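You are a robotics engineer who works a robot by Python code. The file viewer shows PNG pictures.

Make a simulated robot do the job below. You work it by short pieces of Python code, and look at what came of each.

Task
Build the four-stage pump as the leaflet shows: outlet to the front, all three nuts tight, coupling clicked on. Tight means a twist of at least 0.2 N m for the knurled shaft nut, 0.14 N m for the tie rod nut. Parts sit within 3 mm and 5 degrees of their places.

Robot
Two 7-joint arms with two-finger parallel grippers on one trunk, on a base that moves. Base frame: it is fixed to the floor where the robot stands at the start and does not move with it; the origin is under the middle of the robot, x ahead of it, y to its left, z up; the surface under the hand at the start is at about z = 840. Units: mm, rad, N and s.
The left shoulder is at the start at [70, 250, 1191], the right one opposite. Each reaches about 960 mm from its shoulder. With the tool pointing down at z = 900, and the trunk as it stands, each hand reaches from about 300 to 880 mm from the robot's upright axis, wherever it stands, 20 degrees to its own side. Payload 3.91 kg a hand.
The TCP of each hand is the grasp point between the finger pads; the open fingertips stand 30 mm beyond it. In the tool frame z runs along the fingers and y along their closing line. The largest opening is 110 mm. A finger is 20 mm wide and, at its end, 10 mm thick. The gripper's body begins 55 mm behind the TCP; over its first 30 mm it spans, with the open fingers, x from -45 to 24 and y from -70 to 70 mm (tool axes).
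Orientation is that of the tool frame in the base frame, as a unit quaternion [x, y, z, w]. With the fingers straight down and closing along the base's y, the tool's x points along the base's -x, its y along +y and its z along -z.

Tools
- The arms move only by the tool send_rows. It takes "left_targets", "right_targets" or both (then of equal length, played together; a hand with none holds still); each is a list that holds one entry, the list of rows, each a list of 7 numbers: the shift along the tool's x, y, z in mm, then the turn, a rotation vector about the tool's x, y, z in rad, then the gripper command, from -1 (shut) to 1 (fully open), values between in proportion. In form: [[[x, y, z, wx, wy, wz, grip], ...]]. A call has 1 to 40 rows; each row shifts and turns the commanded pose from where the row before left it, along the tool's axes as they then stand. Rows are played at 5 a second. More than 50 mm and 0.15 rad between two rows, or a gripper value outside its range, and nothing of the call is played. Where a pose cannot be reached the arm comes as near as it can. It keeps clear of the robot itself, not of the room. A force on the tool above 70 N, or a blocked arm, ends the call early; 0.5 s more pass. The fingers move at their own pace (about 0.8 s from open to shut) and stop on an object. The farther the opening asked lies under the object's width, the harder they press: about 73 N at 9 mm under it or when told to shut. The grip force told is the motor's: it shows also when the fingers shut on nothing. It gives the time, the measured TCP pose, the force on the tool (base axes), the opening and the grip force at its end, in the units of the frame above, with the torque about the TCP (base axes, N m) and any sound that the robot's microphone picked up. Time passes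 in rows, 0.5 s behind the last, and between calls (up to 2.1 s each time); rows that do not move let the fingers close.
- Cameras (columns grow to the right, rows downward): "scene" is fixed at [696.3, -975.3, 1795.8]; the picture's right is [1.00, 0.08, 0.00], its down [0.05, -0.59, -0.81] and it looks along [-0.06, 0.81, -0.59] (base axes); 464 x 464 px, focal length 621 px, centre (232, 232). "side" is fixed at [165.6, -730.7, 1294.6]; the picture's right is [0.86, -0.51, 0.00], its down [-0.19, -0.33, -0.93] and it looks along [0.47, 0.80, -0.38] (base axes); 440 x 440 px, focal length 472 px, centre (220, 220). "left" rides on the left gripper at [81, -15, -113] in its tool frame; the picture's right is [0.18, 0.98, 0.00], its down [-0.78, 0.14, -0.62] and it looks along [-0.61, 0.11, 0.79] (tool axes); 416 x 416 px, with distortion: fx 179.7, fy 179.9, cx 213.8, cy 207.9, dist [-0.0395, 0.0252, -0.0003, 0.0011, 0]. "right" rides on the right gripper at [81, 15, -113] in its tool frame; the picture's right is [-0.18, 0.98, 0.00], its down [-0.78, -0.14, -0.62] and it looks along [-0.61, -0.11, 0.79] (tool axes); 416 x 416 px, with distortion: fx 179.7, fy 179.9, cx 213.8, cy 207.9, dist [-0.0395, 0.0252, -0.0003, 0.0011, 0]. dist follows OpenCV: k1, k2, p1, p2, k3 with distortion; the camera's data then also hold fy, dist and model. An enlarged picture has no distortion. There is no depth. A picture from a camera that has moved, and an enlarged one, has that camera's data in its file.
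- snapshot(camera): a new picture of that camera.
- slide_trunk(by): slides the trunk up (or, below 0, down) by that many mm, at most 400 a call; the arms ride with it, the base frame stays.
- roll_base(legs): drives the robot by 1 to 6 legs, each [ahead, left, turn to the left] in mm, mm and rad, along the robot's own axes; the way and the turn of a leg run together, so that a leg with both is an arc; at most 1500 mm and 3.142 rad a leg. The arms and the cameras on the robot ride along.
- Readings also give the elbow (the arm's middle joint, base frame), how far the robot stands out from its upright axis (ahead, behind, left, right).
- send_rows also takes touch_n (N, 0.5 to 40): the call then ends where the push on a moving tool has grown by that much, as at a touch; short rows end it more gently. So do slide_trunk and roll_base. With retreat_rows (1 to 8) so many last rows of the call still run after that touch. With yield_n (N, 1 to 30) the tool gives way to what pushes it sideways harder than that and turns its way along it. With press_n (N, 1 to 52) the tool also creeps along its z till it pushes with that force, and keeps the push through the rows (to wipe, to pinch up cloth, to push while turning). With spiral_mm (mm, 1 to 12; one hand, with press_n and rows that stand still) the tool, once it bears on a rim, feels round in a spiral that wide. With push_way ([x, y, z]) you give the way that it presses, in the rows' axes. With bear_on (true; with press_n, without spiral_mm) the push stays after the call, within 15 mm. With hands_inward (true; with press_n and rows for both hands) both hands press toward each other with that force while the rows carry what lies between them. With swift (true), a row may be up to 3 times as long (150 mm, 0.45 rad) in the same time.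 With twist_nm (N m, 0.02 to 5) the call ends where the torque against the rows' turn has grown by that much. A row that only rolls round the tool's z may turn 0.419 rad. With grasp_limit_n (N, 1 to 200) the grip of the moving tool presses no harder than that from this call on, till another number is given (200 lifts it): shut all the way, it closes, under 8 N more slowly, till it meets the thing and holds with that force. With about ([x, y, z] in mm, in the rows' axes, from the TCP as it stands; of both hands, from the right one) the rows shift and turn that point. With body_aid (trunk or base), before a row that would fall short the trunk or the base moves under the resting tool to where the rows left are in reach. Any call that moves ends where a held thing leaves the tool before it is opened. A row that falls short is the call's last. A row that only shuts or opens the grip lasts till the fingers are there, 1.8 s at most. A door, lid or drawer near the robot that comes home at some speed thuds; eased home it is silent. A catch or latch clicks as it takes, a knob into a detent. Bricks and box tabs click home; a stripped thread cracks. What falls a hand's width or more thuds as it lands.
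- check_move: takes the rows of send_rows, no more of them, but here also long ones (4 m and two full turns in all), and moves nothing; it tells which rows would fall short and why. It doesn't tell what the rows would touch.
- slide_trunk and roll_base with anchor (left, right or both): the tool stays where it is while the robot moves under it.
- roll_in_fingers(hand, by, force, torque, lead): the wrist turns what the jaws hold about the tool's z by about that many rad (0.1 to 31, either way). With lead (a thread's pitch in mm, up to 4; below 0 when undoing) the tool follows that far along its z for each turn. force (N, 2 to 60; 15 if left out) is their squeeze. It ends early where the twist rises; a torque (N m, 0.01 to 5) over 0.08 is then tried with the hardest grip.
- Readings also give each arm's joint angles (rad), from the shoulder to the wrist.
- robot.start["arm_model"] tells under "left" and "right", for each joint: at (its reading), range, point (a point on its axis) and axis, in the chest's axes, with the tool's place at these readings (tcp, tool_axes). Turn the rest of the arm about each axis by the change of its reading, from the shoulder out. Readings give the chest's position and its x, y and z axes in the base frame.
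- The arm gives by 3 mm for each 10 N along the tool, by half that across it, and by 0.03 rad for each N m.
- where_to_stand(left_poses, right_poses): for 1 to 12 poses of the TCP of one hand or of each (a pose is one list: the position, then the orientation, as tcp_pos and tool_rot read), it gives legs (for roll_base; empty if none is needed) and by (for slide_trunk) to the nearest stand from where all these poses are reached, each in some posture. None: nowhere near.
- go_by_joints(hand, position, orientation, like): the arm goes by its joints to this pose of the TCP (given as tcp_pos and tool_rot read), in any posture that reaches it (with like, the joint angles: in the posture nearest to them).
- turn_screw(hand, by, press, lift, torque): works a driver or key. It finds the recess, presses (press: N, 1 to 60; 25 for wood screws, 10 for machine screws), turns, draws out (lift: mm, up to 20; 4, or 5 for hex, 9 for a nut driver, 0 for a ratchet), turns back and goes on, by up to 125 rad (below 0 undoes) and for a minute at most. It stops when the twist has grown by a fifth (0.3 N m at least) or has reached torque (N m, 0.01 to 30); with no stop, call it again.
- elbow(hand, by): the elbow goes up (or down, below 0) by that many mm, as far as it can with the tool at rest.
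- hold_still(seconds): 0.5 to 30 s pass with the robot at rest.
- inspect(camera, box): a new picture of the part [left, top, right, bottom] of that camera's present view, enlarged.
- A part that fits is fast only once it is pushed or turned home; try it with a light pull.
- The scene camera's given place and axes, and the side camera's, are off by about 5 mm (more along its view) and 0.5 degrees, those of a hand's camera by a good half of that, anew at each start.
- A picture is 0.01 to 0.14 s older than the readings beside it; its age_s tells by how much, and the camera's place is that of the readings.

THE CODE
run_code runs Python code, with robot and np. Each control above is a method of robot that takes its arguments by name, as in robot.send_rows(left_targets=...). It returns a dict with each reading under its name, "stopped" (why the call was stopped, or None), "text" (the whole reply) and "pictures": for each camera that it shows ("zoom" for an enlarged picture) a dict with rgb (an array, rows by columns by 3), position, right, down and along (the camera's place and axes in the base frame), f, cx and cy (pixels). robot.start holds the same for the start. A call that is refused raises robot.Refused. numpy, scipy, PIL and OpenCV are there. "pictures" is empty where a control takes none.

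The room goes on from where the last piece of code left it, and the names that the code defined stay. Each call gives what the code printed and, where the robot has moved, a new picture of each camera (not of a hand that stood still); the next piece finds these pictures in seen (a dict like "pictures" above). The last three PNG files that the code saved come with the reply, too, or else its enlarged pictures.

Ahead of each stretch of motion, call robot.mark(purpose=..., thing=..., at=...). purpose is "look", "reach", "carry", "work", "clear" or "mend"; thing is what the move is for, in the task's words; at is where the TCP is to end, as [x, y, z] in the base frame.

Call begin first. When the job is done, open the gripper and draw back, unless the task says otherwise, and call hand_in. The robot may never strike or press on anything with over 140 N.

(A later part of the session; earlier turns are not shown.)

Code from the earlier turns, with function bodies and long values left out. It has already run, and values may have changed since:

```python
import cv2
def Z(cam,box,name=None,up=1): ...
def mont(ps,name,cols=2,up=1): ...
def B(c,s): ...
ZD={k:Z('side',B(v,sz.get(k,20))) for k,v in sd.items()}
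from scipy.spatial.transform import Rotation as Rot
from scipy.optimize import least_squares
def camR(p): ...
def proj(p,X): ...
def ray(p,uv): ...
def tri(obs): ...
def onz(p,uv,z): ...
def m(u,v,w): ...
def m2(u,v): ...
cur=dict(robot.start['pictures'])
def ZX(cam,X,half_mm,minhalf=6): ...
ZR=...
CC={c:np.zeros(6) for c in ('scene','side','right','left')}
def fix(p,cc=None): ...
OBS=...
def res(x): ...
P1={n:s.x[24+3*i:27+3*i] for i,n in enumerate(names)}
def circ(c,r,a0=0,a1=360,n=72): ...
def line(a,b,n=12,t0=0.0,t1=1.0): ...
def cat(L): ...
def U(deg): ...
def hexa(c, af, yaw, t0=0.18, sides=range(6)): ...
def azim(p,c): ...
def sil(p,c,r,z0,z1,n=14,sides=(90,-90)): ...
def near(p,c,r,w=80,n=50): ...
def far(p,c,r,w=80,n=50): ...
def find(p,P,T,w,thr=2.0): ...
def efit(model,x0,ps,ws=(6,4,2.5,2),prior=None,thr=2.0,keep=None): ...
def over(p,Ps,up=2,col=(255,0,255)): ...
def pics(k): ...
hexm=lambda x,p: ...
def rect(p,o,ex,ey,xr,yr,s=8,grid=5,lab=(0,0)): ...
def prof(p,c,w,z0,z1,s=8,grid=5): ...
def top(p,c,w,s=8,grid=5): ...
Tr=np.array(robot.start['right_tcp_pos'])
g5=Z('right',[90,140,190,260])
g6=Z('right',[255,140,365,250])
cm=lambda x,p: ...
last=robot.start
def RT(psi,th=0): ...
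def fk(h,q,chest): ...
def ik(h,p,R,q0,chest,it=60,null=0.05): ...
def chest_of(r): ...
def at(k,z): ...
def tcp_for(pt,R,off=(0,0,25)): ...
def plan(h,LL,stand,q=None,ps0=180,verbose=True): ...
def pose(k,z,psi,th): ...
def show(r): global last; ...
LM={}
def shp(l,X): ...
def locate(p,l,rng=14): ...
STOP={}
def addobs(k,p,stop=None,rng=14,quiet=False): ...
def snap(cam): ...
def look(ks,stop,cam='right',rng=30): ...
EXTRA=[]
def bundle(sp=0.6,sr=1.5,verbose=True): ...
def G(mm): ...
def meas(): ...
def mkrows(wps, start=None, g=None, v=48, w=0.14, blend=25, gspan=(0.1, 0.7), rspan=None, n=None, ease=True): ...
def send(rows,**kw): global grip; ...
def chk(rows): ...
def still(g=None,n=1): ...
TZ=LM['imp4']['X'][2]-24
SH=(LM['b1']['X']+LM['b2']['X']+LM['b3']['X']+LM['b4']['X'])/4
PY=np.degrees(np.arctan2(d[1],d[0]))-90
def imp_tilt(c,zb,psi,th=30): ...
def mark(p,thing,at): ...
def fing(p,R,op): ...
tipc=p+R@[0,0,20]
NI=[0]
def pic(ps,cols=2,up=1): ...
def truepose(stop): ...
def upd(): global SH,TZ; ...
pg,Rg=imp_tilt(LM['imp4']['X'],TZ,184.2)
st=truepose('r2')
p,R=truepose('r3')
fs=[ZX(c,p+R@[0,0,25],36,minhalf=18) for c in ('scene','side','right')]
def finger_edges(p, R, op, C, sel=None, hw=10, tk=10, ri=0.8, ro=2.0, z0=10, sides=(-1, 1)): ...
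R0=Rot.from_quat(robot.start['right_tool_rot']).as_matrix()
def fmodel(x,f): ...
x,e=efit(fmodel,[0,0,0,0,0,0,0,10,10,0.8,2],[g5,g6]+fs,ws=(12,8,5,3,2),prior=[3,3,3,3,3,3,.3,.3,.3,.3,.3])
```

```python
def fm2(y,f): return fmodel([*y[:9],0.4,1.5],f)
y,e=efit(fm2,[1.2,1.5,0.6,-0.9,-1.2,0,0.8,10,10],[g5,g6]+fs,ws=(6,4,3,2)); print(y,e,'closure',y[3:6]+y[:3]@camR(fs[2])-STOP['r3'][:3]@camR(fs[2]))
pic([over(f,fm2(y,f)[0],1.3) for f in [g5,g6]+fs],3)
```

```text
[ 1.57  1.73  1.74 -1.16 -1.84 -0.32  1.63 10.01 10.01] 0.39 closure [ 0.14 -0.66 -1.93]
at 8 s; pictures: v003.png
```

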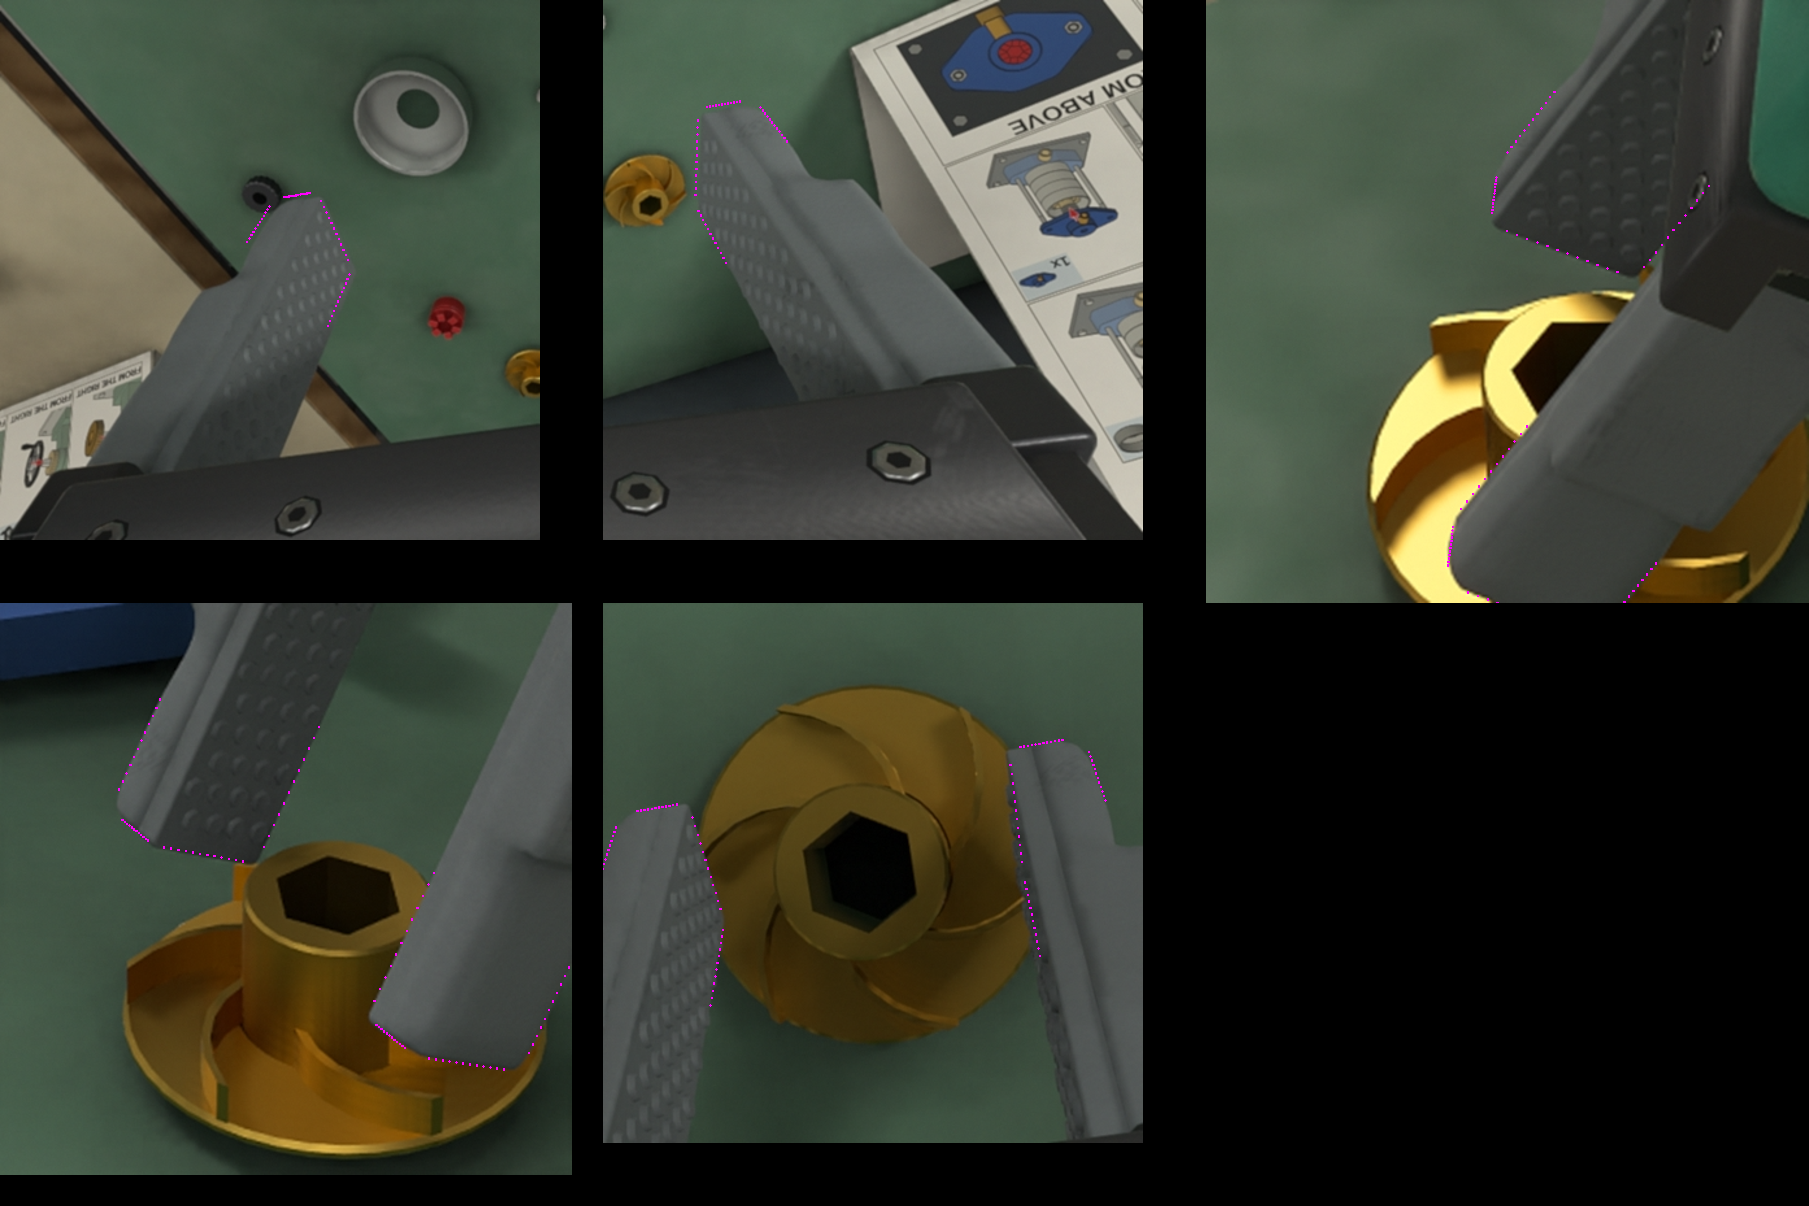

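```python
MOUNT=CC['right'][:3]+[1.5,1.7,1.3]
EXTRA[:]=[lambda cc,X:(cc['right'][:3]-MOUNT)/[0.1,0.1,0.3]]
bundle(sp=1.2,verbose=False); upd(); print(TZ,SH)
p,R=meas()
rows=mkrows([(p+[0,0,-1.6],R)],n=1)+still(-1)
r=send(rows,grasp_limit_n=45)
snap('right'); fs=[ZX(c,p+R@[0,0,25],36,minhalf=18) for c in ('scene','side','right')]; pic(fs,3)
```

```text
right [ 1.05  1.53 -1.09  0.44  1.29  2.15] sd [0.1  0.1  0.29 1.05 1.24 1.3 ] median err 0.022 worst [('b1', 'left', 'l1', np.float64(0.06)), ('b2', 'right', 'r1', np.float64(0.06)), ('nut1', 'left', 'l0', np.float64(0.06))]
  stop l0 [-0.03 -0.11 -0.07 -0.43 -0.3  -0.43]
  stop l1 [0.69 0.84 0.24 0.31 0.36 1.07]
  stop r0 [ 0.32 -0.54  0.56 -0.56  0.06  1.19]
  stop r1 [-0.43 -1.84  0.06  1.03  0.13  0.65]
  stop r2 [-0.76  0.48 -1.09 -0.07  0.13 -1.34]
  stop r3 [-0.12  1.19  0.13 -0.3  -0.03 -0.  ]
839.5316346650887 [527.52 208.05   0.  ]
t 9.2 stop: None | tcp [ 522.2 -240.8  884.6] psi 184.28 th 30.27 roll -0.03 | F [-0.3 -1.3 -0.2] M [ 0.02 -0.07  0.03] | open 21.1 45.2
   q [ 1.44  1.68 -1.86  2.08 -1.44  1.61 -2.49] elbow [ 360.5 -464.9 1189.5] chest [  94.8  130.  1189.3]
   >> right joints allow a turn about the tool's z of: [5.411, -0.524]
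at 9 s; pictures: scene, right, side, v004.png
```

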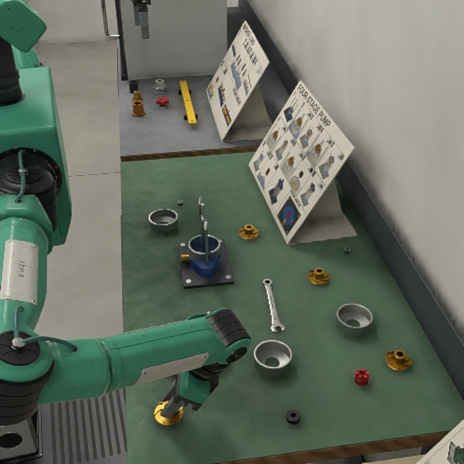

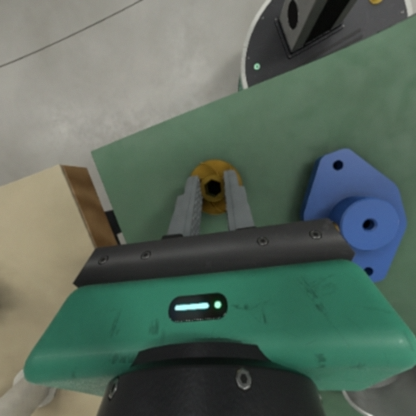

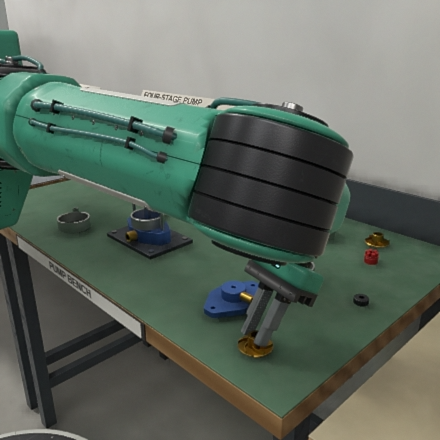

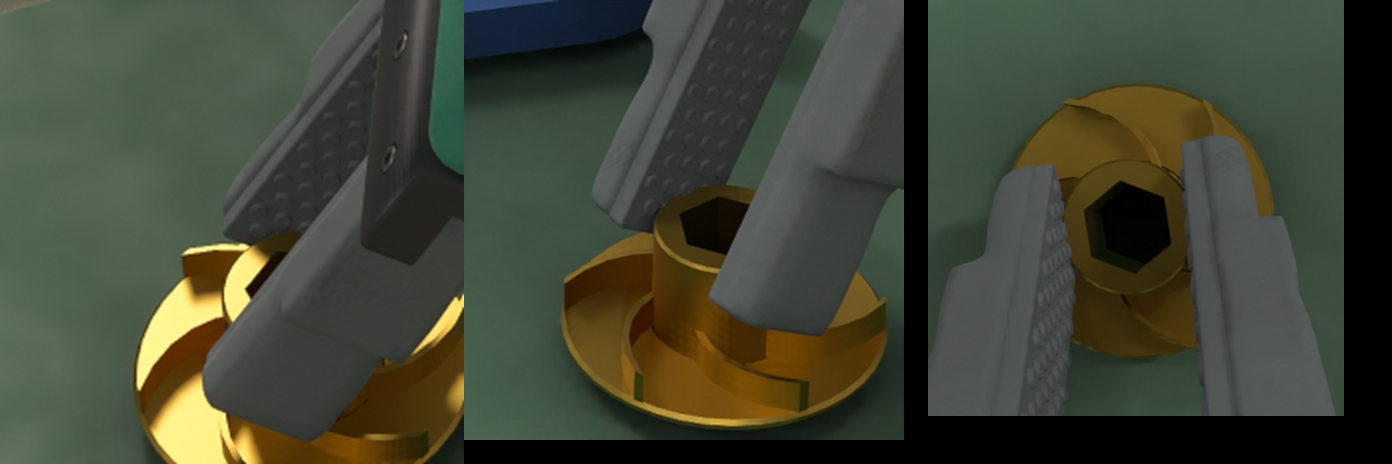

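```python
for k in ('shaft','rodL','rodR'):
    P1[k],e=tri([(fix(p),uv) for n,p,uv in OBS if n==k and p['cam'] in('scene','side')]); print(k,P1[k],e)
print(SH,SH+52*U(PY+90),SH-52*U(PY+90),TZ)
ZSH=TZ+178.2
def impm(c,yaw,Rt=np.eye(3),p=None,disc=True):
    P,T=hexa([0,0,0],14.47,yaw); return np.array(c)+P@Rt.T,T@Rt.T
x,e=efit(hexm,[*LM['imp4']['X']+[1,1.5,0],14.47,4.2],[fs[2]],ws=(10,6,3,2),prior=[9,9,0.001,9,90]); print(x,e)
p,R=meas(); HOLD=R.T@(x[:3]-p); HR=R.T@Rot.from_euler('z',x[4],degrees=True).as_matrix(); print(HOLD); ref=fs[2]
def Rz(a): return Rot.from_euler('z',a,degrees=True).as_matrix()
def held_to(X,yaw):
    R=Rz(yaw)@HR.T; return np.array(X)-R@HOLD,R
pt,Rt=held_to(SH+[0,0,ZSH+24+8],PY)
mark('carry','first impeller onto the shaft',held_to(SH+[0,0,TZ+64],PY)[0])
rows=mkrows([(p+[0,0,50],R),(pt+[0,-130,22],Rt),(pt+[0,0,22],Rt),(pt,Rt)],blend=40,v=45); print(len(rows))
r=send(rows); print(pt)
```

```text
shaft [ 527.68  208.34 1017.87] [0.01, 0.01]
rodL [ 515.13  258.2  1002.32] [0.1, 0.1]
rodR [ 539.82  157.49 1001.96] [0.0, 0.0]
[527.52 208.05   0.  ] [515.2  258.56   0.  ] [539.85 157.53   0.  ] 839.5316346650887
[ 514.91 -242.01  863.53   14.49    4.41] 0.03
[-4.27 -0.65 21.9 ]
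15
t 13.4 stop: None | tcp [ 534.4  208.2 1069.5] psi 193.63 th 30.15 roll -0.26 | F [ 0.5  0.1 -1.6] M [ 0.05 -0.02  0.01] | open 21.1 45.0
   q [ 1.7   0.55 -1.61  1.87 -0.94  1.64 -1.7 ] elbow [ 638.2 -142.8 1239.1] chest [  96.   133.8 1189.9]
   >> right joints allow a turn about the tool's z of: [5.411, -1.396]
[ 534.52  210.42 1070.8 ]
at 13 s; pictures: scene, right, side
```

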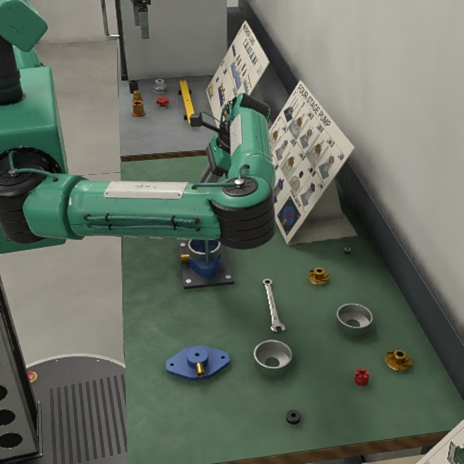

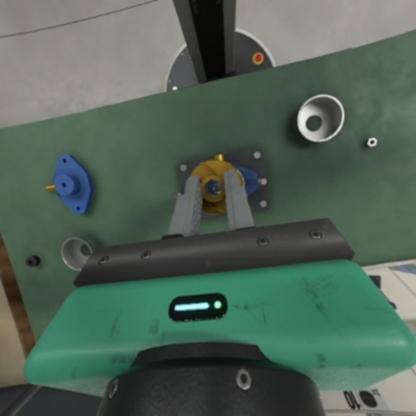

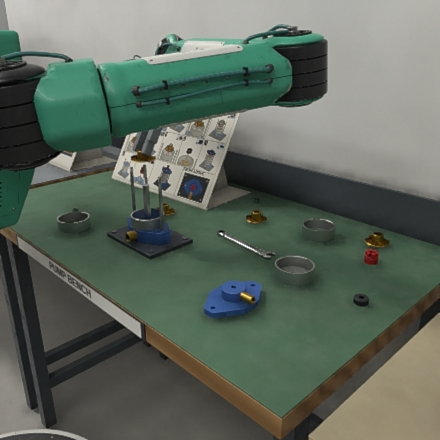

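```python
_fix0=fix
def fix(p,cc=None):
    c=(cc or CC)[p['cam']]+p.get('corr',0); R=camR(p)
    q=dict(p); q['position']=np.array(p['position'])+c[:3]@R
    q['right'],q['down'],q['along']=Rot.from_rotvec(c[3:]/1000).as_matrix().T@R
    return q
CORR=np.zeros(6); GONE={'imp4'}
def visible(k):
    q=fix(cur['right']); X=LM[k]['X']
    if (X-q['position'])@q['along']<30: return False
    u,v=proj(q,X)[0]; return 14<u<402 and 14<v<243-0.125*(u-90)-6
def pnp(ks=None,quiet=False):
    global CORR
    snap('right'); O=[]
    for k in ks or [k for k in LM if k not in GONE and visible(k)]:
        p=ZX('right',LM[k]['X'],62 if k.startswith('cas') else 22,minhalf=24)
        try: uv,e,fr,x=locate(p,LM[k],26)
        except Exception: continue
        if e<0.8 and fr>0.8: O.append((k,p,uv))
    def er(c): 
        o=[]
        for k,p,uv in O:
            q=fix(dict(p,corr=c)); o.append((proj(q,LM[k]['X'])[0]-uv)*((LM[k]['X']-q['position'])@q['along'])/q['f'])
        return np.array(o).reshape(-1,2)
    while True:
        s=least_squares(lambda c:np.r_[er(c).ravel()/0.05,c/[1.5,1.5,1.5,2,2,2]],np.zeros(6),loss='soft_l1')
        e=np.linalg.norm(er(s.x),axis=1)
        if len(O)>2 and e.max()>0.3: O.pop(int(np.argmax(e)))
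        else: break
    CORR=s.x; STOP['now']=CORR; tp=truepose('now')
    if not quiet: print('pnp',[(o[0],round(float(a),2)) for o,a in zip(O,e)],'corr',CORR,'true-read',tp[0]-meas()[0])
    return tp
def ZH(X,h,minhalf=18):
    p=ZX('right',X,h,minhalf); p['corr']=CORR.copy(); return p
def tiltR(a,b): return Rot.from_rotvec(np.radians([a,b,0])).as_matrix()
def imp_model(x,p):
    # x: centre of hub top, yaw, tilt about x, y (deg)
    L=[]
    if p['cam']=='right':
        a=np.degrees(np.arctan2(-p['down'][1],-p['down'][0]))+10
        L=[hexa([0,0,0],14.47,x[3]),circ([0,0,DZ],DR,a-50,a+50,40),circ([0,0,DZ],DR,a+165,a+195,12)]
    else:
        a=azim(p,x[:3]); L=[circ([0,0,DZ2],DR2,a-80,a+80,60)]
    P,T=cat(L); Rt=tiltR(x[4],x[5]); return x[:3]+P@Rt.T,T@Rt.T
c4=LM['imp4']['X']
x,e=efit(lambda x,p:near(p,LM[p['k']]['X']+[0,0,x[0]],x[1],85),[-22.5,27],[dict(ZD[k],k=k) for k in('imp2','imp3','imp4')],ws=(4,3,2)); print('disc',x,e); DZ2,DR2=x
DZ,DR=-21.3,27
p,R=pnp(); X=p+R@HOLD; print('hub top',X,'off',X-SH)
h1=ZH(X,34); s1=ZX('side',X-[0,0,25],42)
pic([over(h1,np.r_[imp_model(np.r_[X,PY,0,0],h1)[0],circ(SH+[0,0,ZSH],4)[0]],1.8),over(s1,imp_model(np.r_[X,PY,0,0],s1)[0],1.7),over(ZD['imp2'],near(ZD['imp2'],LM['imp2']['X']+[0,0,DZ2],DR2)[0],1.7)],3)
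```

```text
disc [-22.42  27.02] 0.45
pnp [('nut1', 0.02), ('b1', 0.03), ('b2', 0.04), ('b4', 0.12), ('cas1', 0.06), ('hA', 0.11), ('hB', 0.01)] corr [ 0.44 -1.64  0.43 -0.44 -1.18  0.09] true-read [-1.51  0.09 -0.68]
hub top [ 525.97  205.82 1047.74] off [  -1.55   -2.23 1047.74]
at 13 s; pictures: none, as the robot has not moved
```

View /workdir/runs/start0/v005.png

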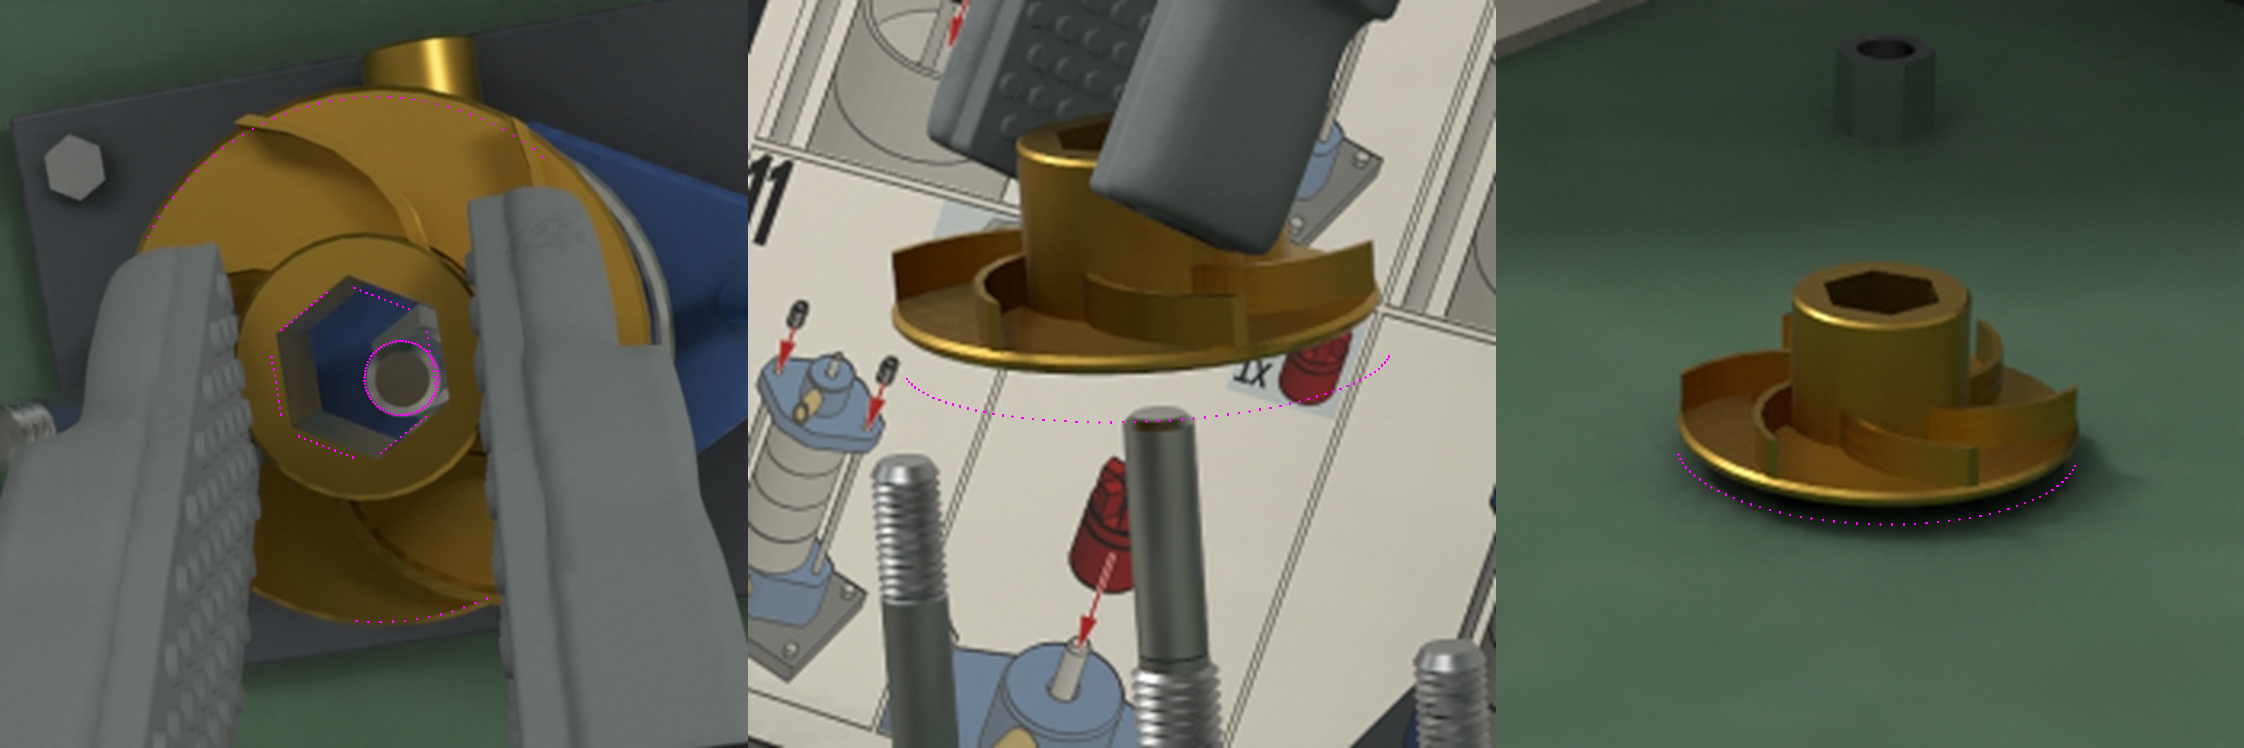

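```python
x,e=efit(lambda x,p:near(p,LM[p['k']]['X']+[0,0,x[0]],x[1],85),[-19.4,27],[dict(ZD[k],k=k) for k in('imp2','imp3','imp4')],ws=(4,3,2)); print('disc',x,e); DZ2,DR2=x
x,e=efit(lambda x,p:circ(LM[p['k']]['X']+[0,0,x[0]],x[1]),[-18.5,27],[dict(ZR[k],k=k,corr=STOP['r0']) for k in('imp1','imp2','imp4')],ws=(4,3,2)); print('disc',x,e)
DZ2,DR2,DZ,DR=-19.8,27,-18.8,27
x,e=efit(imp_model,np.r_[X+[-0.5,0.8,1],PY,0,0],[h1,s1],ws=(12,8,5,3,2)); print(x,e,x[:3]-SH, 'in hand',R.T@(x[:3]-p),HOLD)
lowhex=x[:3]+hexa([0,0,-24],14.47,x[3])[0]@tiltR(x[4],x[5]).T
pic([over(h1,np.r_[imp_model(x,h1)[0],lowhex,circ(SH+[0,0,ZSH],4)[0]],1.5),over(s1,imp_model(x,s1)[0],1.4),over(ZD['imp2'],near(ZD['imp2'],LM['imp2']['X']+[0,0,DZ2],DR2)[0],1.4)],3)
```

```text
disc [-18.75  27.  ] 0.04
disc [-19.12  26.95] 0.23
[ 525.28  206.86 1050.78   13.47    1.1    -0.57] 0.21 [  -2.24   -1.19 1050.78] in hand [-2.37  0.51 19.48] [-4.27 -0.65 21.9 ]
at 13 s; pictures: v006.png
```

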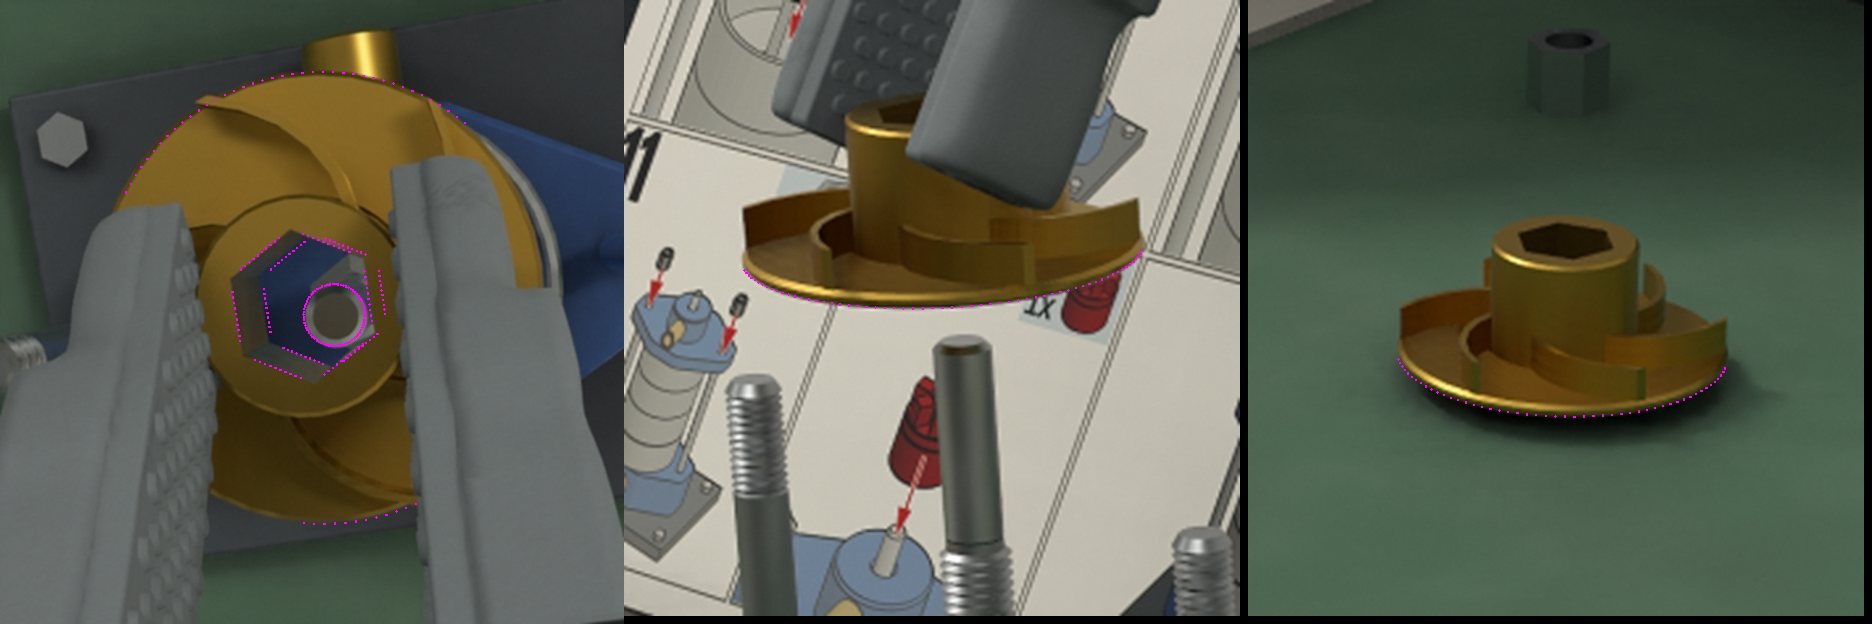

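```python
DZ2,DR2,DZ,DR=-18.75,27,-17.8,27
def fit_imp(show_=True,ws=(12,8,5,3,2)):
    global HOLD,HR
    p,R=pnp(); X=p+R@HOLD; Rp=R@HR; yaw=np.degrees(np.arctan2(Rp[1,0],Rp[0,0]))
    h1=ZH(X,34); s1=ZX('side',X-[0,0,22],42)
    x,e=efit(imp_model,np.r_[X,yaw,-np.degrees(Rp[1,2]),np.degrees(Rp[0,2])],[h1,s1],ws=ws)
    HOLD=R.T@(x[:3]-p); HR=R.T@tiltR(x[4],x[5])@Rz(x[3])
    print('impeller off',x[:3]-SH-[0,0,TZ],'yaw err %.2f'%((x[3]-PY+30)%60-30),'tilt',x[4:],e,'hold',HOLD)
    if show_: pic([over(h1,imp_model(x,h1)[0],1.5),over(s1,imp_model(x,s1)[0],1.4)],2)
    return p,R
st=fit_imp(False)
r=send(mkrows([held_to(SH+[0,0,ZSH+24+2],PY),held_to(SH+[0,0,TZ+164],PY)],start=st,n=6,blend=4),touch_n=6)
st=fit_imp()
```

```text
pnp [('nut1', 0.02), ('b1', 0.03), ('b2', 0.04), ('b4', 0.12), ('cas1', 0.06), ('hA', 0.1), ('hB', 0.01)] corr [ 0.44 -1.62  0.43 -0.39 -1.19  0.1 ] true-read [-1.5   0.09 -0.68]
impeller off [ -2.22  -1.32 210.32] yaw err -0.35 tilt [ 1.28 -0.8 ] 0.25 hold [-2.82  0.38 20.29]
t 15.8 stop: None | tcp [ 538.   211.  1021.8] psi 194.03 th 31.12 roll -1.11 | F [-0.7  0.  -0.4] M [ 0.   -0.01 -0.01] | open 21.1 44.2
   q [ 1.64  0.54 -1.67  1.85 -1.    1.6  -1.74] elbow [ 641.1 -134.2 1210.5] chest [  96.2  132.4 1188.6]
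   >> right joints allow a turn about the tool's z of: [5.236, -1.396]
pnp [('nut1', 0.07), ('b1', 0.06), ('b2', 0.01), ('b4', 0.02), ('cas1', 0.25), ('hA', 0.05), ('hB', 0.04)] corr [-0.31 -1.49  0.81 -2.47 -0.88  0.07] true-read [-0.98 -0.63 -0.91]
impeller off [  0.86  -0.72 162.34] yaw err 1.27 tilt [ 0.46 -0.06] 0.38 hold [-1.98 -0.47 21.01]
at 16 s; pictures: scene, right, side, v007.png
```

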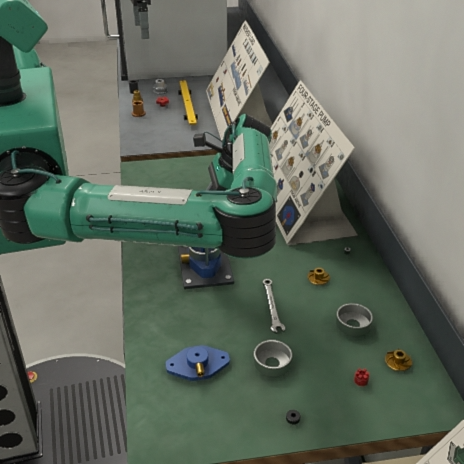

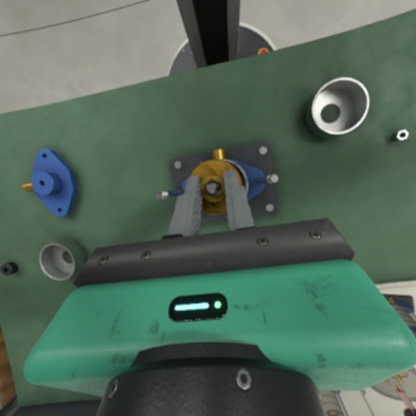

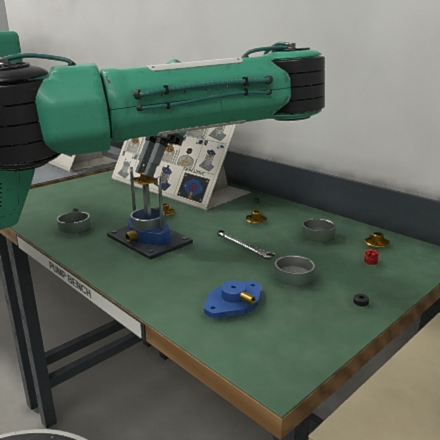

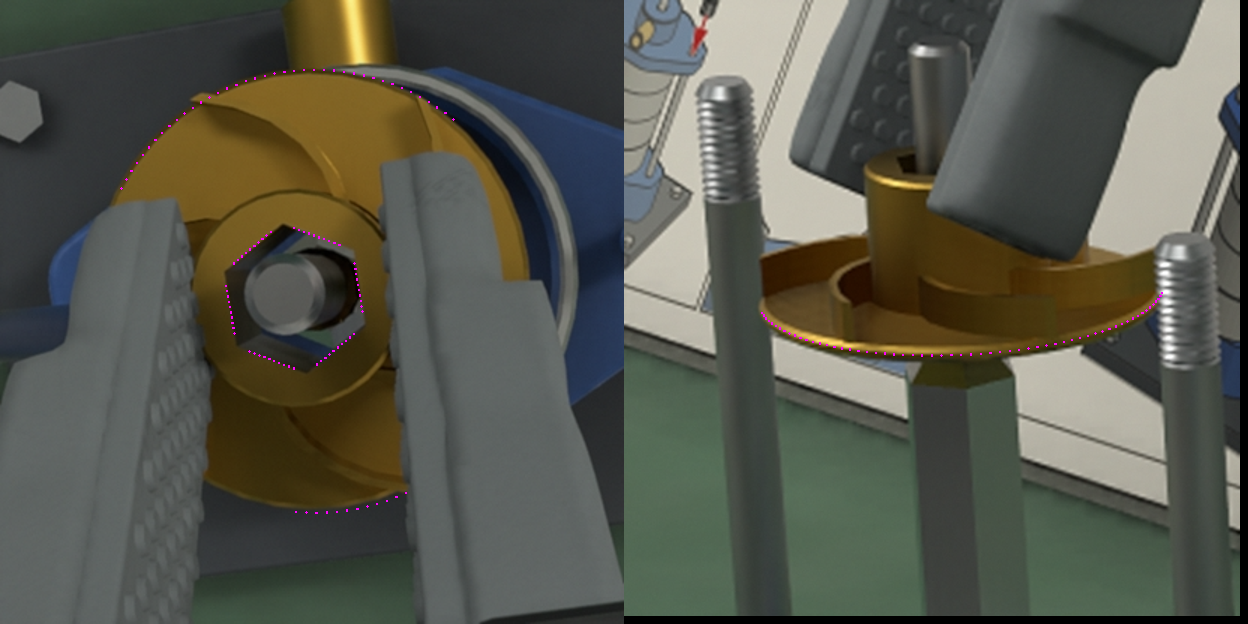

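```python
h2=ZH(st[0]+st[1]@HOLD,34); s2=ZX('side',st[0]+st[1]@HOLD-[0,0,22],42)
def norm_view(p,box=(-0.2,-0.32,0.2,0.08),n=600):
    X,Y=np.meshgrid(np.linspace(box[0],box[2],n),np.linspace(box[1],box[3],n))
    return cv2.remap(p['rgb'],(X*p['f']+p['cx']-0.5).astype('f4'),(Y*p['f']+p['cy']-0.5).astype('f4'),cv2.INTER_CUBIC)
A,Bv,C=[norm_view(q) for q in (ref,h1,h2)]
def eg(I):
    g=cv2.Canny(cv2.GaussianBlur(I,(0,0),1.2),12,30); return g
pic([np.stack([eg(A),eg(Bv),eg(C)],-1),C],2,1.5)
p,R=meas(); print(R.T@(h2['position']-p), last['right_tool_rot'], repr(np.array(h2['right'])*1000))
```

```text
[  80.79   13.7  -112.41] [-0.115, 0.956, -0.042, -0.265] array([ -91.6,  989.9, -108.7])
at 16 s; pictures: v008.png
```

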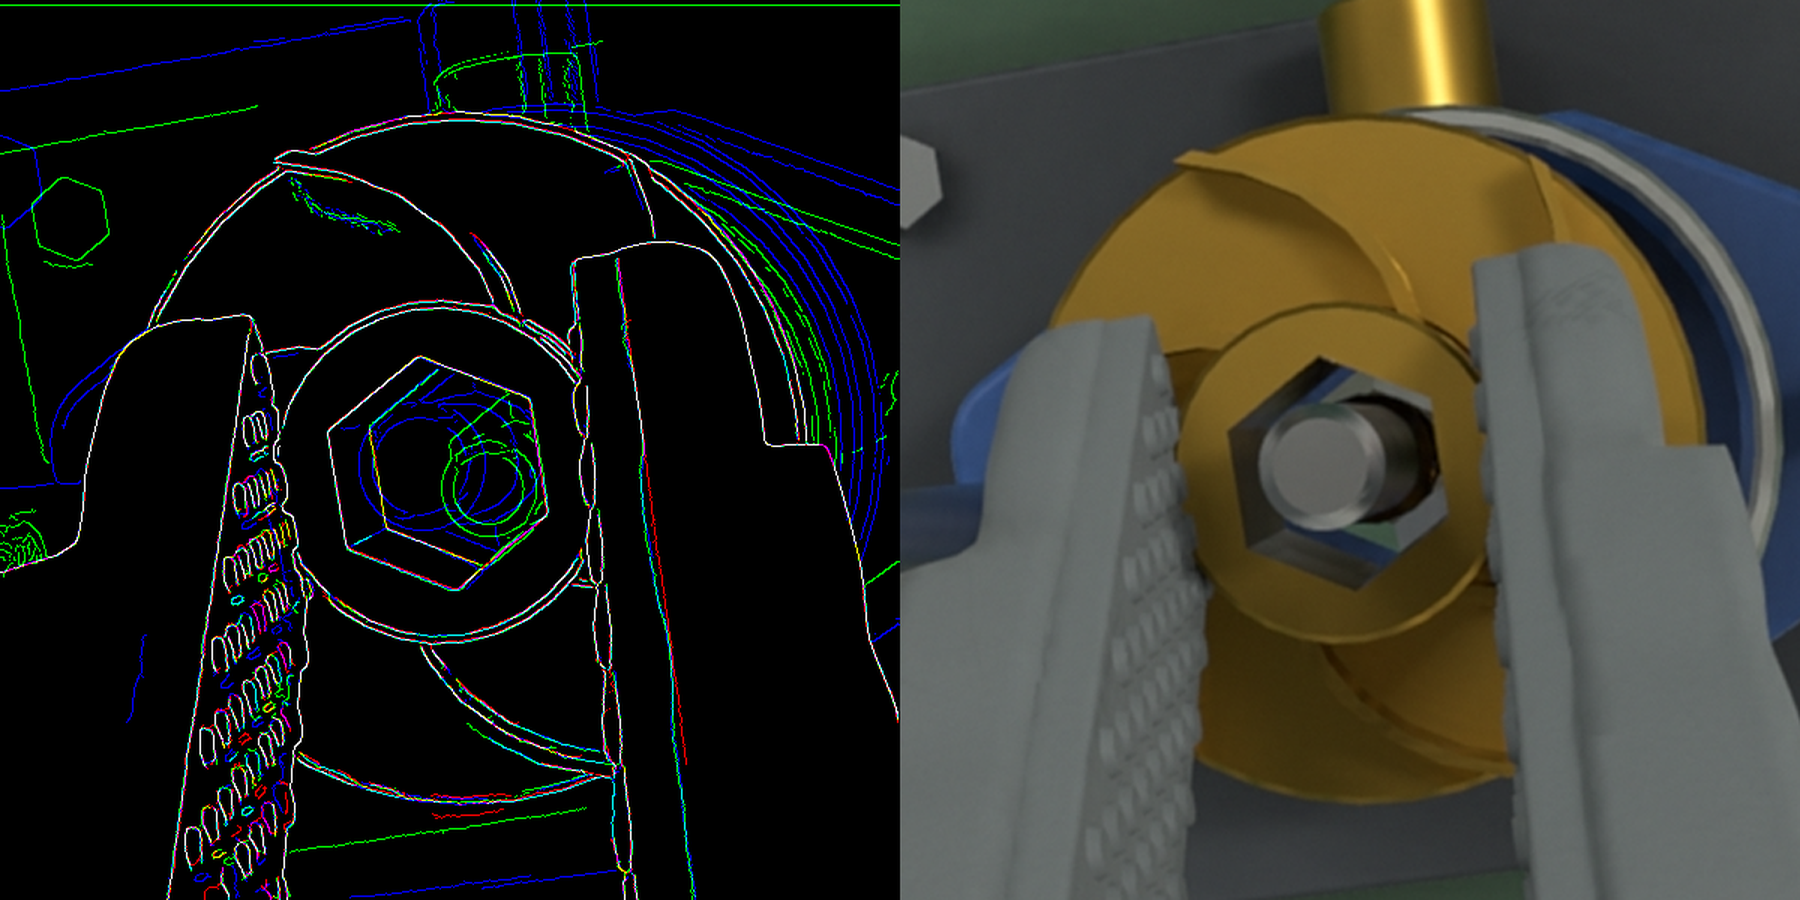

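```python
for q,(pp,RR) in ((g5,g5['tool'][:2]),(h2,meas())): print(RR.T@(q['position']-pp), (camR(q)@RR).round(4).tolist())
CT=np.array([81,15,-113.]); al=(camR(g5)@g5['tool'][1]+camR(h2)@meas()[1])[2]/2; az=np.arctan2(al[1],al[0]); el=np.arccos(al[2]/np.linalg.norm(al))
al=np.array([np.cos(az)*np.sin(el),np.sin(az)*np.sin(el),np.cos(el)]); ri=np.array([np.sin(az),-np.cos(az),0]); CR=np.array([ri,np.cross(al,ri),al]); print(CR.round(4).tolist())
def ortho(R): return Rot.from_matrix(R).as_matrix()
def camtool(p,corr=None):
    c=p.get('corr',np.zeros(6)) if corr is None else corr; R=camR(p)
    pos=p['position']+c[:3]@R; R2=Rot.from_rotvec(c[3:]/1000).as_matrix().T@R; Rt=ortho(R2.T@CR); return pos-Rt@CT,Rt
def truepose(stop): return camtool(cur['right'],STOP[stop])
# the pick: the hub top lay at a known height and level
pp,RR=camtool(ref)
def hubm(x,p):
    a=np.degrees(np.arctan2(-p['down'][1],-p['down'][0]))+10
    P,T=cat([hexa([0,0,0],14.47,x[3]),circ([0,0,-18.7],26.95,a-50,a+50,40),circ([0,0,-18.7],26.95,a+165,a+195,12)]); return x[:3]+P,T
x,e=efit(hubm,[514.91,-242.01,863.53,4.41],[ref],ws=(3,2,2)); print(x,e,RR.T@(x[:3]-pp))
HR=RR.T@Rz(x[3])
for hh,ss in ((h1,s1),(h2,s2)):
    p,R=camtool(hh); Rp=R@HR; X=p+R@RR.T@(x[:3]-pp); tl=[-np.degrees(Rp[1,2]),np.degrees(Rp[0,2])]; yaw=np.degrees(np.arctan2(Rp[1,0],Rp[0,0]))
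    DZ,DR=-18.7,26.95
    y,e=efit(lambda y,p:imp_model(np.r_[y,tl],p),np.r_[X,yaw],[hh,ss],ws=(6,4,2,2)); print(X-SH,yaw,tl,'->',y[:3]-SH,y[3],e,R.T@(y[:3]-p))
    z,e=efit(imp_model,np.r_[y,tl],[hh,ss],ws=(3,2,2)); print('   free',z[:3]-SH,z[3:],e)
HOLD=R.T@(y[:3]-p)
for g_ in (g5,g6): g_['tool']=(*camtool(g_),110.2)
print(efit(lambda y,f:fmodel([*y,0,0,0,0,10,10,0.4,1.5],f),[0,0,0],[g5,g6],ws=(6,4,3,2)))
pic([over(h2,imp_model(z,h2)[0],1.5),over(s2,imp_model(z,s2)[0],1.4)],2)
```

```text
[  81.52   15.4  -112.14] [[-0.177, 0.9842, 0.0016], [-0.7753, -0.1384, -0.6163], [-0.6064, -0.1104, 0.7876]]
[  80.79   13.7  -112.41] [[-0.1757, 0.9845, -0.0013], [-0.7764, -0.1392, -0.6147], [-0.6053, -0.1069, 0.7888]]
[[-0.1765, 0.9843, 0.0], [-0.7758, -0.1391, -0.6155], [-0.6058, -0.1086, 0.7882]]
[ 514.89 -241.93  864.21    4.56] 0.08 [-2.04  0.52 20.81]
[  -2.32   -1.24 1050.37] 13.941084668006317 [np.float64(-0.15240533925520738), np.float64(-0.14950544606234864)] -> [  -2.01   -1.16 1049.3 ] 12.953692651973329 0.32 [-2.86  0.53 21.57]
   free [  -2.21   -1.34 1049.72] [13.33  0.89 -0.51] 0.24
[   0.79   -0.78 1001.38] 14.422543465947617 [np.float64(-1.1446727391765938), np.float64(0.5983072438036072)] -> [   0.86   -0.74 1001.53] 14.854954976144802 0.21 [-2.04  0.54 20.63]
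   free [   0.84   -0.74 1001.65] [15.08 -0.61  0.52] 0.26
(array([-0.81, -1.83,  2.47]), 0.18)
at 16 s; pictures: v009.png
```

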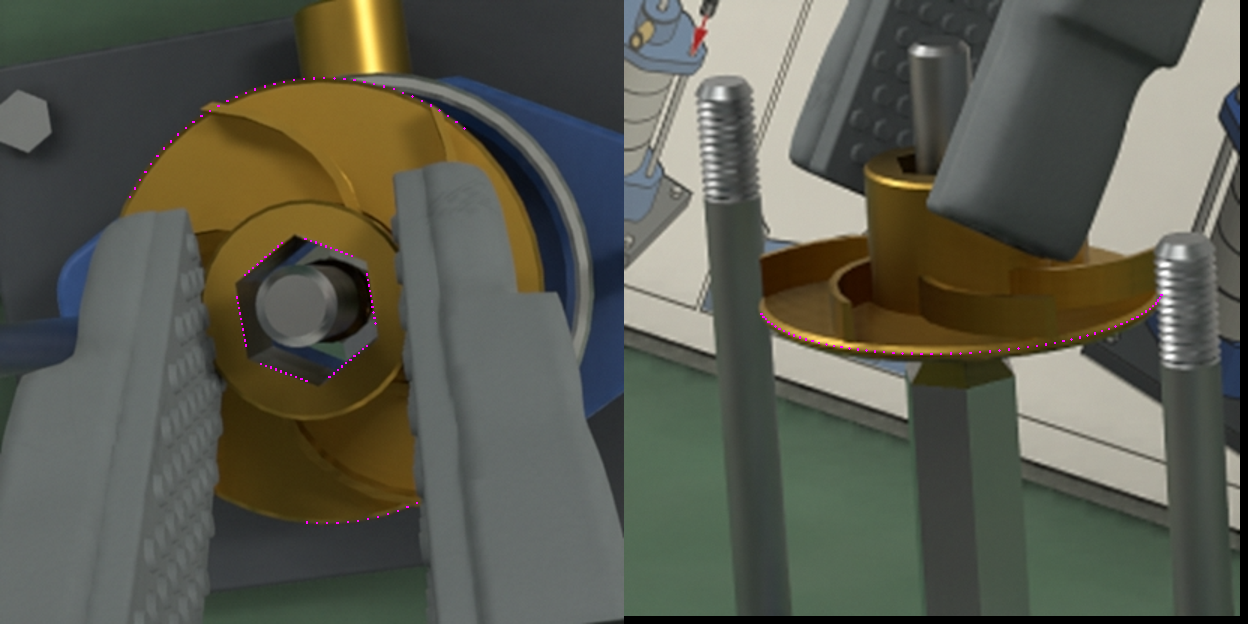

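```python
dT=np.array([-1.3,0.52,-1.5]); CT=CT-dT; HOLD=np.array([-2.04,0.52,20.75])-dT
HR=HR@Rz(0.3)
st=truepose('now')
def rel():
    p,R=pnp(quiet=True); Rp=R@HR
    print('   part off',p+R@HOLD-SH-[0,0,TZ],'yaw err %.2f'%((np.degrees(np.arctan2(Rp[1,0],Rp[0,0]))-PY+30)%60-30),'tilt',np.degrees([-Rp[1,2],Rp[0,2]]),'true-read',p-meas()[0]); return p,R
r=send(mkrows([held_to(SH+[0,0,TZ+158],PY),held_to(SH+[0,0,TZ+110],PY)],start=st,n=10,blend=0,ease=False),touch_n=10)
st=rel()
```

```text
t 18.4 stop: None | tcp [536.6 210.4 973.4] psi 192.76 th 30.10 roll -0.14 | F [4.7 1.5 0.9] M [ 0.04 -0.1   0.01] | open 21.1 45.2
   q [ 1.56  0.55 -1.7   1.86 -1.09  1.53 -1.74] elbow [ 640.6 -139.8 1186.4] chest [  96.1  132.7 1189.4]
   >> right joints allow a turn about the tool's z of: [5.236, -1.396]
   part off [ -0.38  -0.04 113.65] yaw err -0.23 tilt [-0.12 -0.12] true-read [ 0.77  0.02 -0.59]
at 18 s; pictures: scene, right, side, 220_zoom.png, 221_zoom.png, 222_zoom.png
```

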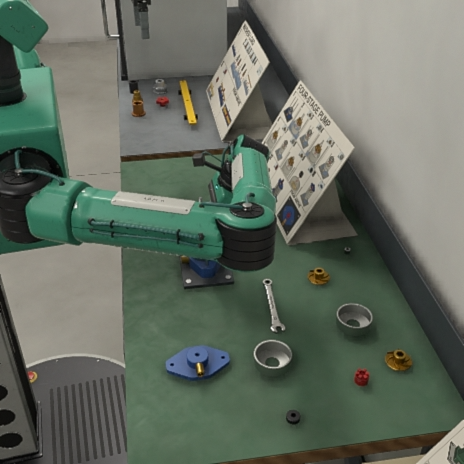

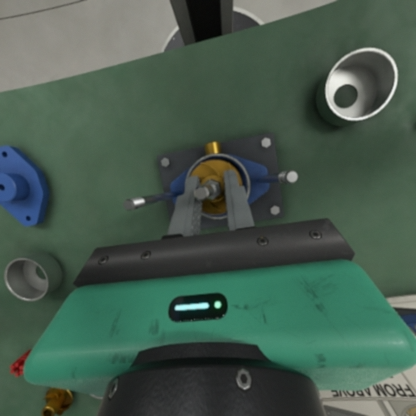

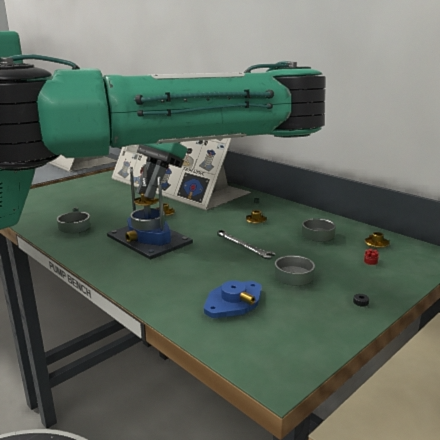

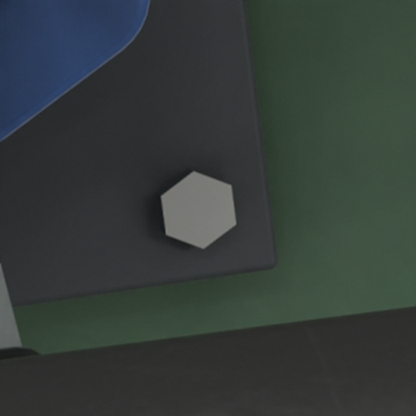

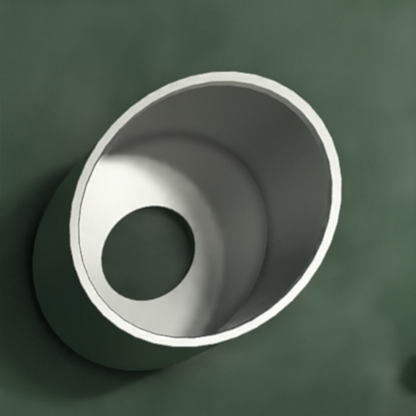

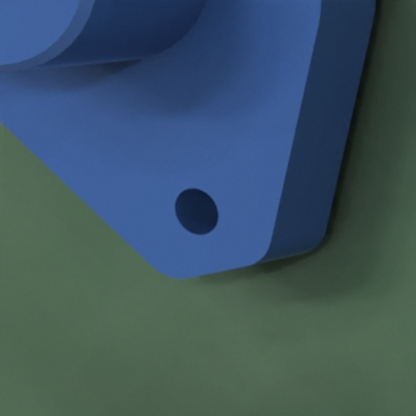

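```python
p,R=st; C=p+R@CT; print(C)
a=ZX('scene',C,70); b=ZX('side',C-[0,0,70],110)
pic([over(a,circ(C,3)[0],1.5),over(b,circ(C,3)[0],1.5)],2)
```

```text
[ 519.1   221.76 1110.48]
at 18 s; pictures: v010.png
```

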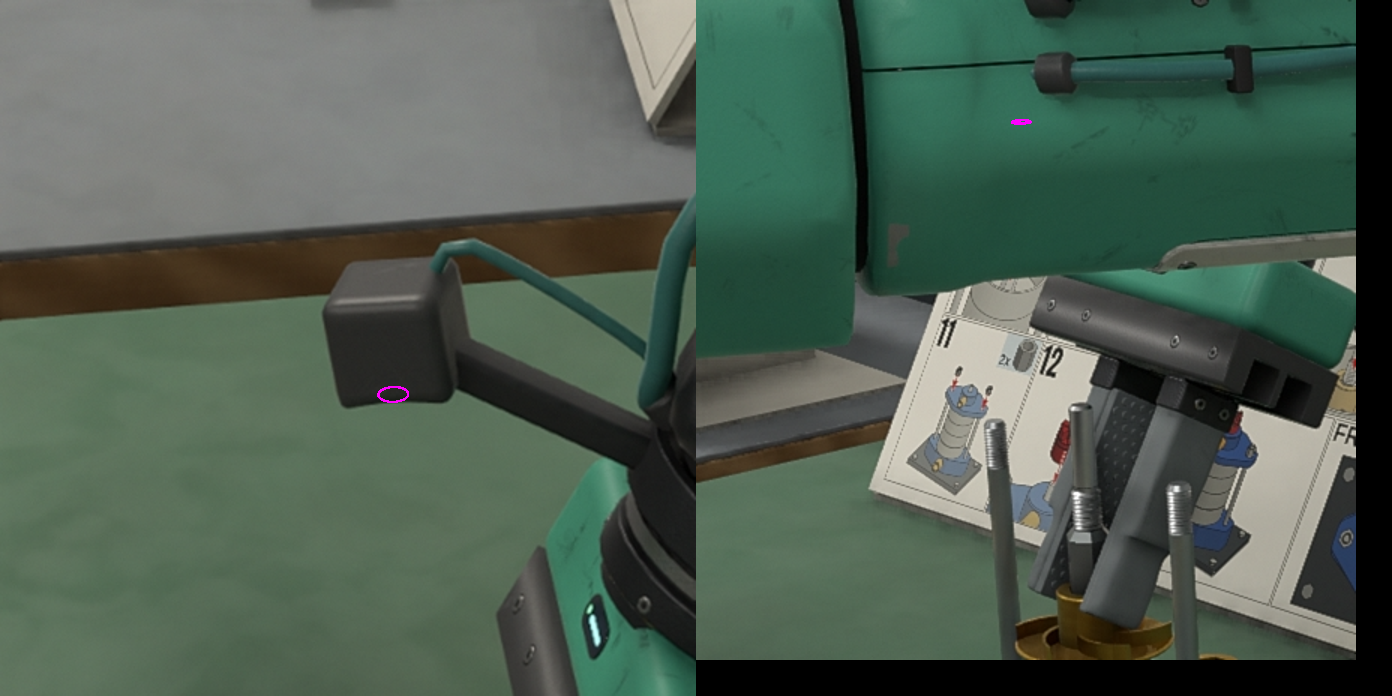

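```python
p,R=st
r=send(mkrows([(p+[0.8,0.25,-8],R),(p+[0.8,0.25,-54],R)],start=st,n=11,blend=0,ease=False),touch_n=8)
st=rel(); pic([ZX('side',SH+[0,0,TZ+100],80),ZH(st[0]+st[1]@HOLD,50)],2,1.3)
```

```text
t 21.2 stop: stopped in row 11 (right hand): the force on the tool changed by as much as was asked; the commanded pose now lies on the row's line, as far along as the tool got | tcp [535.7 209.1 924.1] psi 192.93 th 30.48 roll -0.29 | F [ 2.1 -0.6 -0.2] M [-0.02 -0.03  0.  ] | open 21.1 45.1
   q [ 1.5   0.53 -1.75  1.83 -1.16  1.48 -1.78] elbow [ 644.5 -130.1 1162.4] chest [  96.1  132.8 1189.4]
   >> right joints allow a turn about the tool's z of: [5.236, -1.222]
   >> stopped in row 11 (right hand): the force on the tool changed by as much as was asked; the commanded pose now lies on the row's line, as far along as the tool got
   part off [-0.24  0.1  63.69] yaw err -0.21 tilt [-0.22  0.21] true-read [ 1.93  1.5  -1.32]
at 21 s; pictures: scene, right, side, v011.png
```

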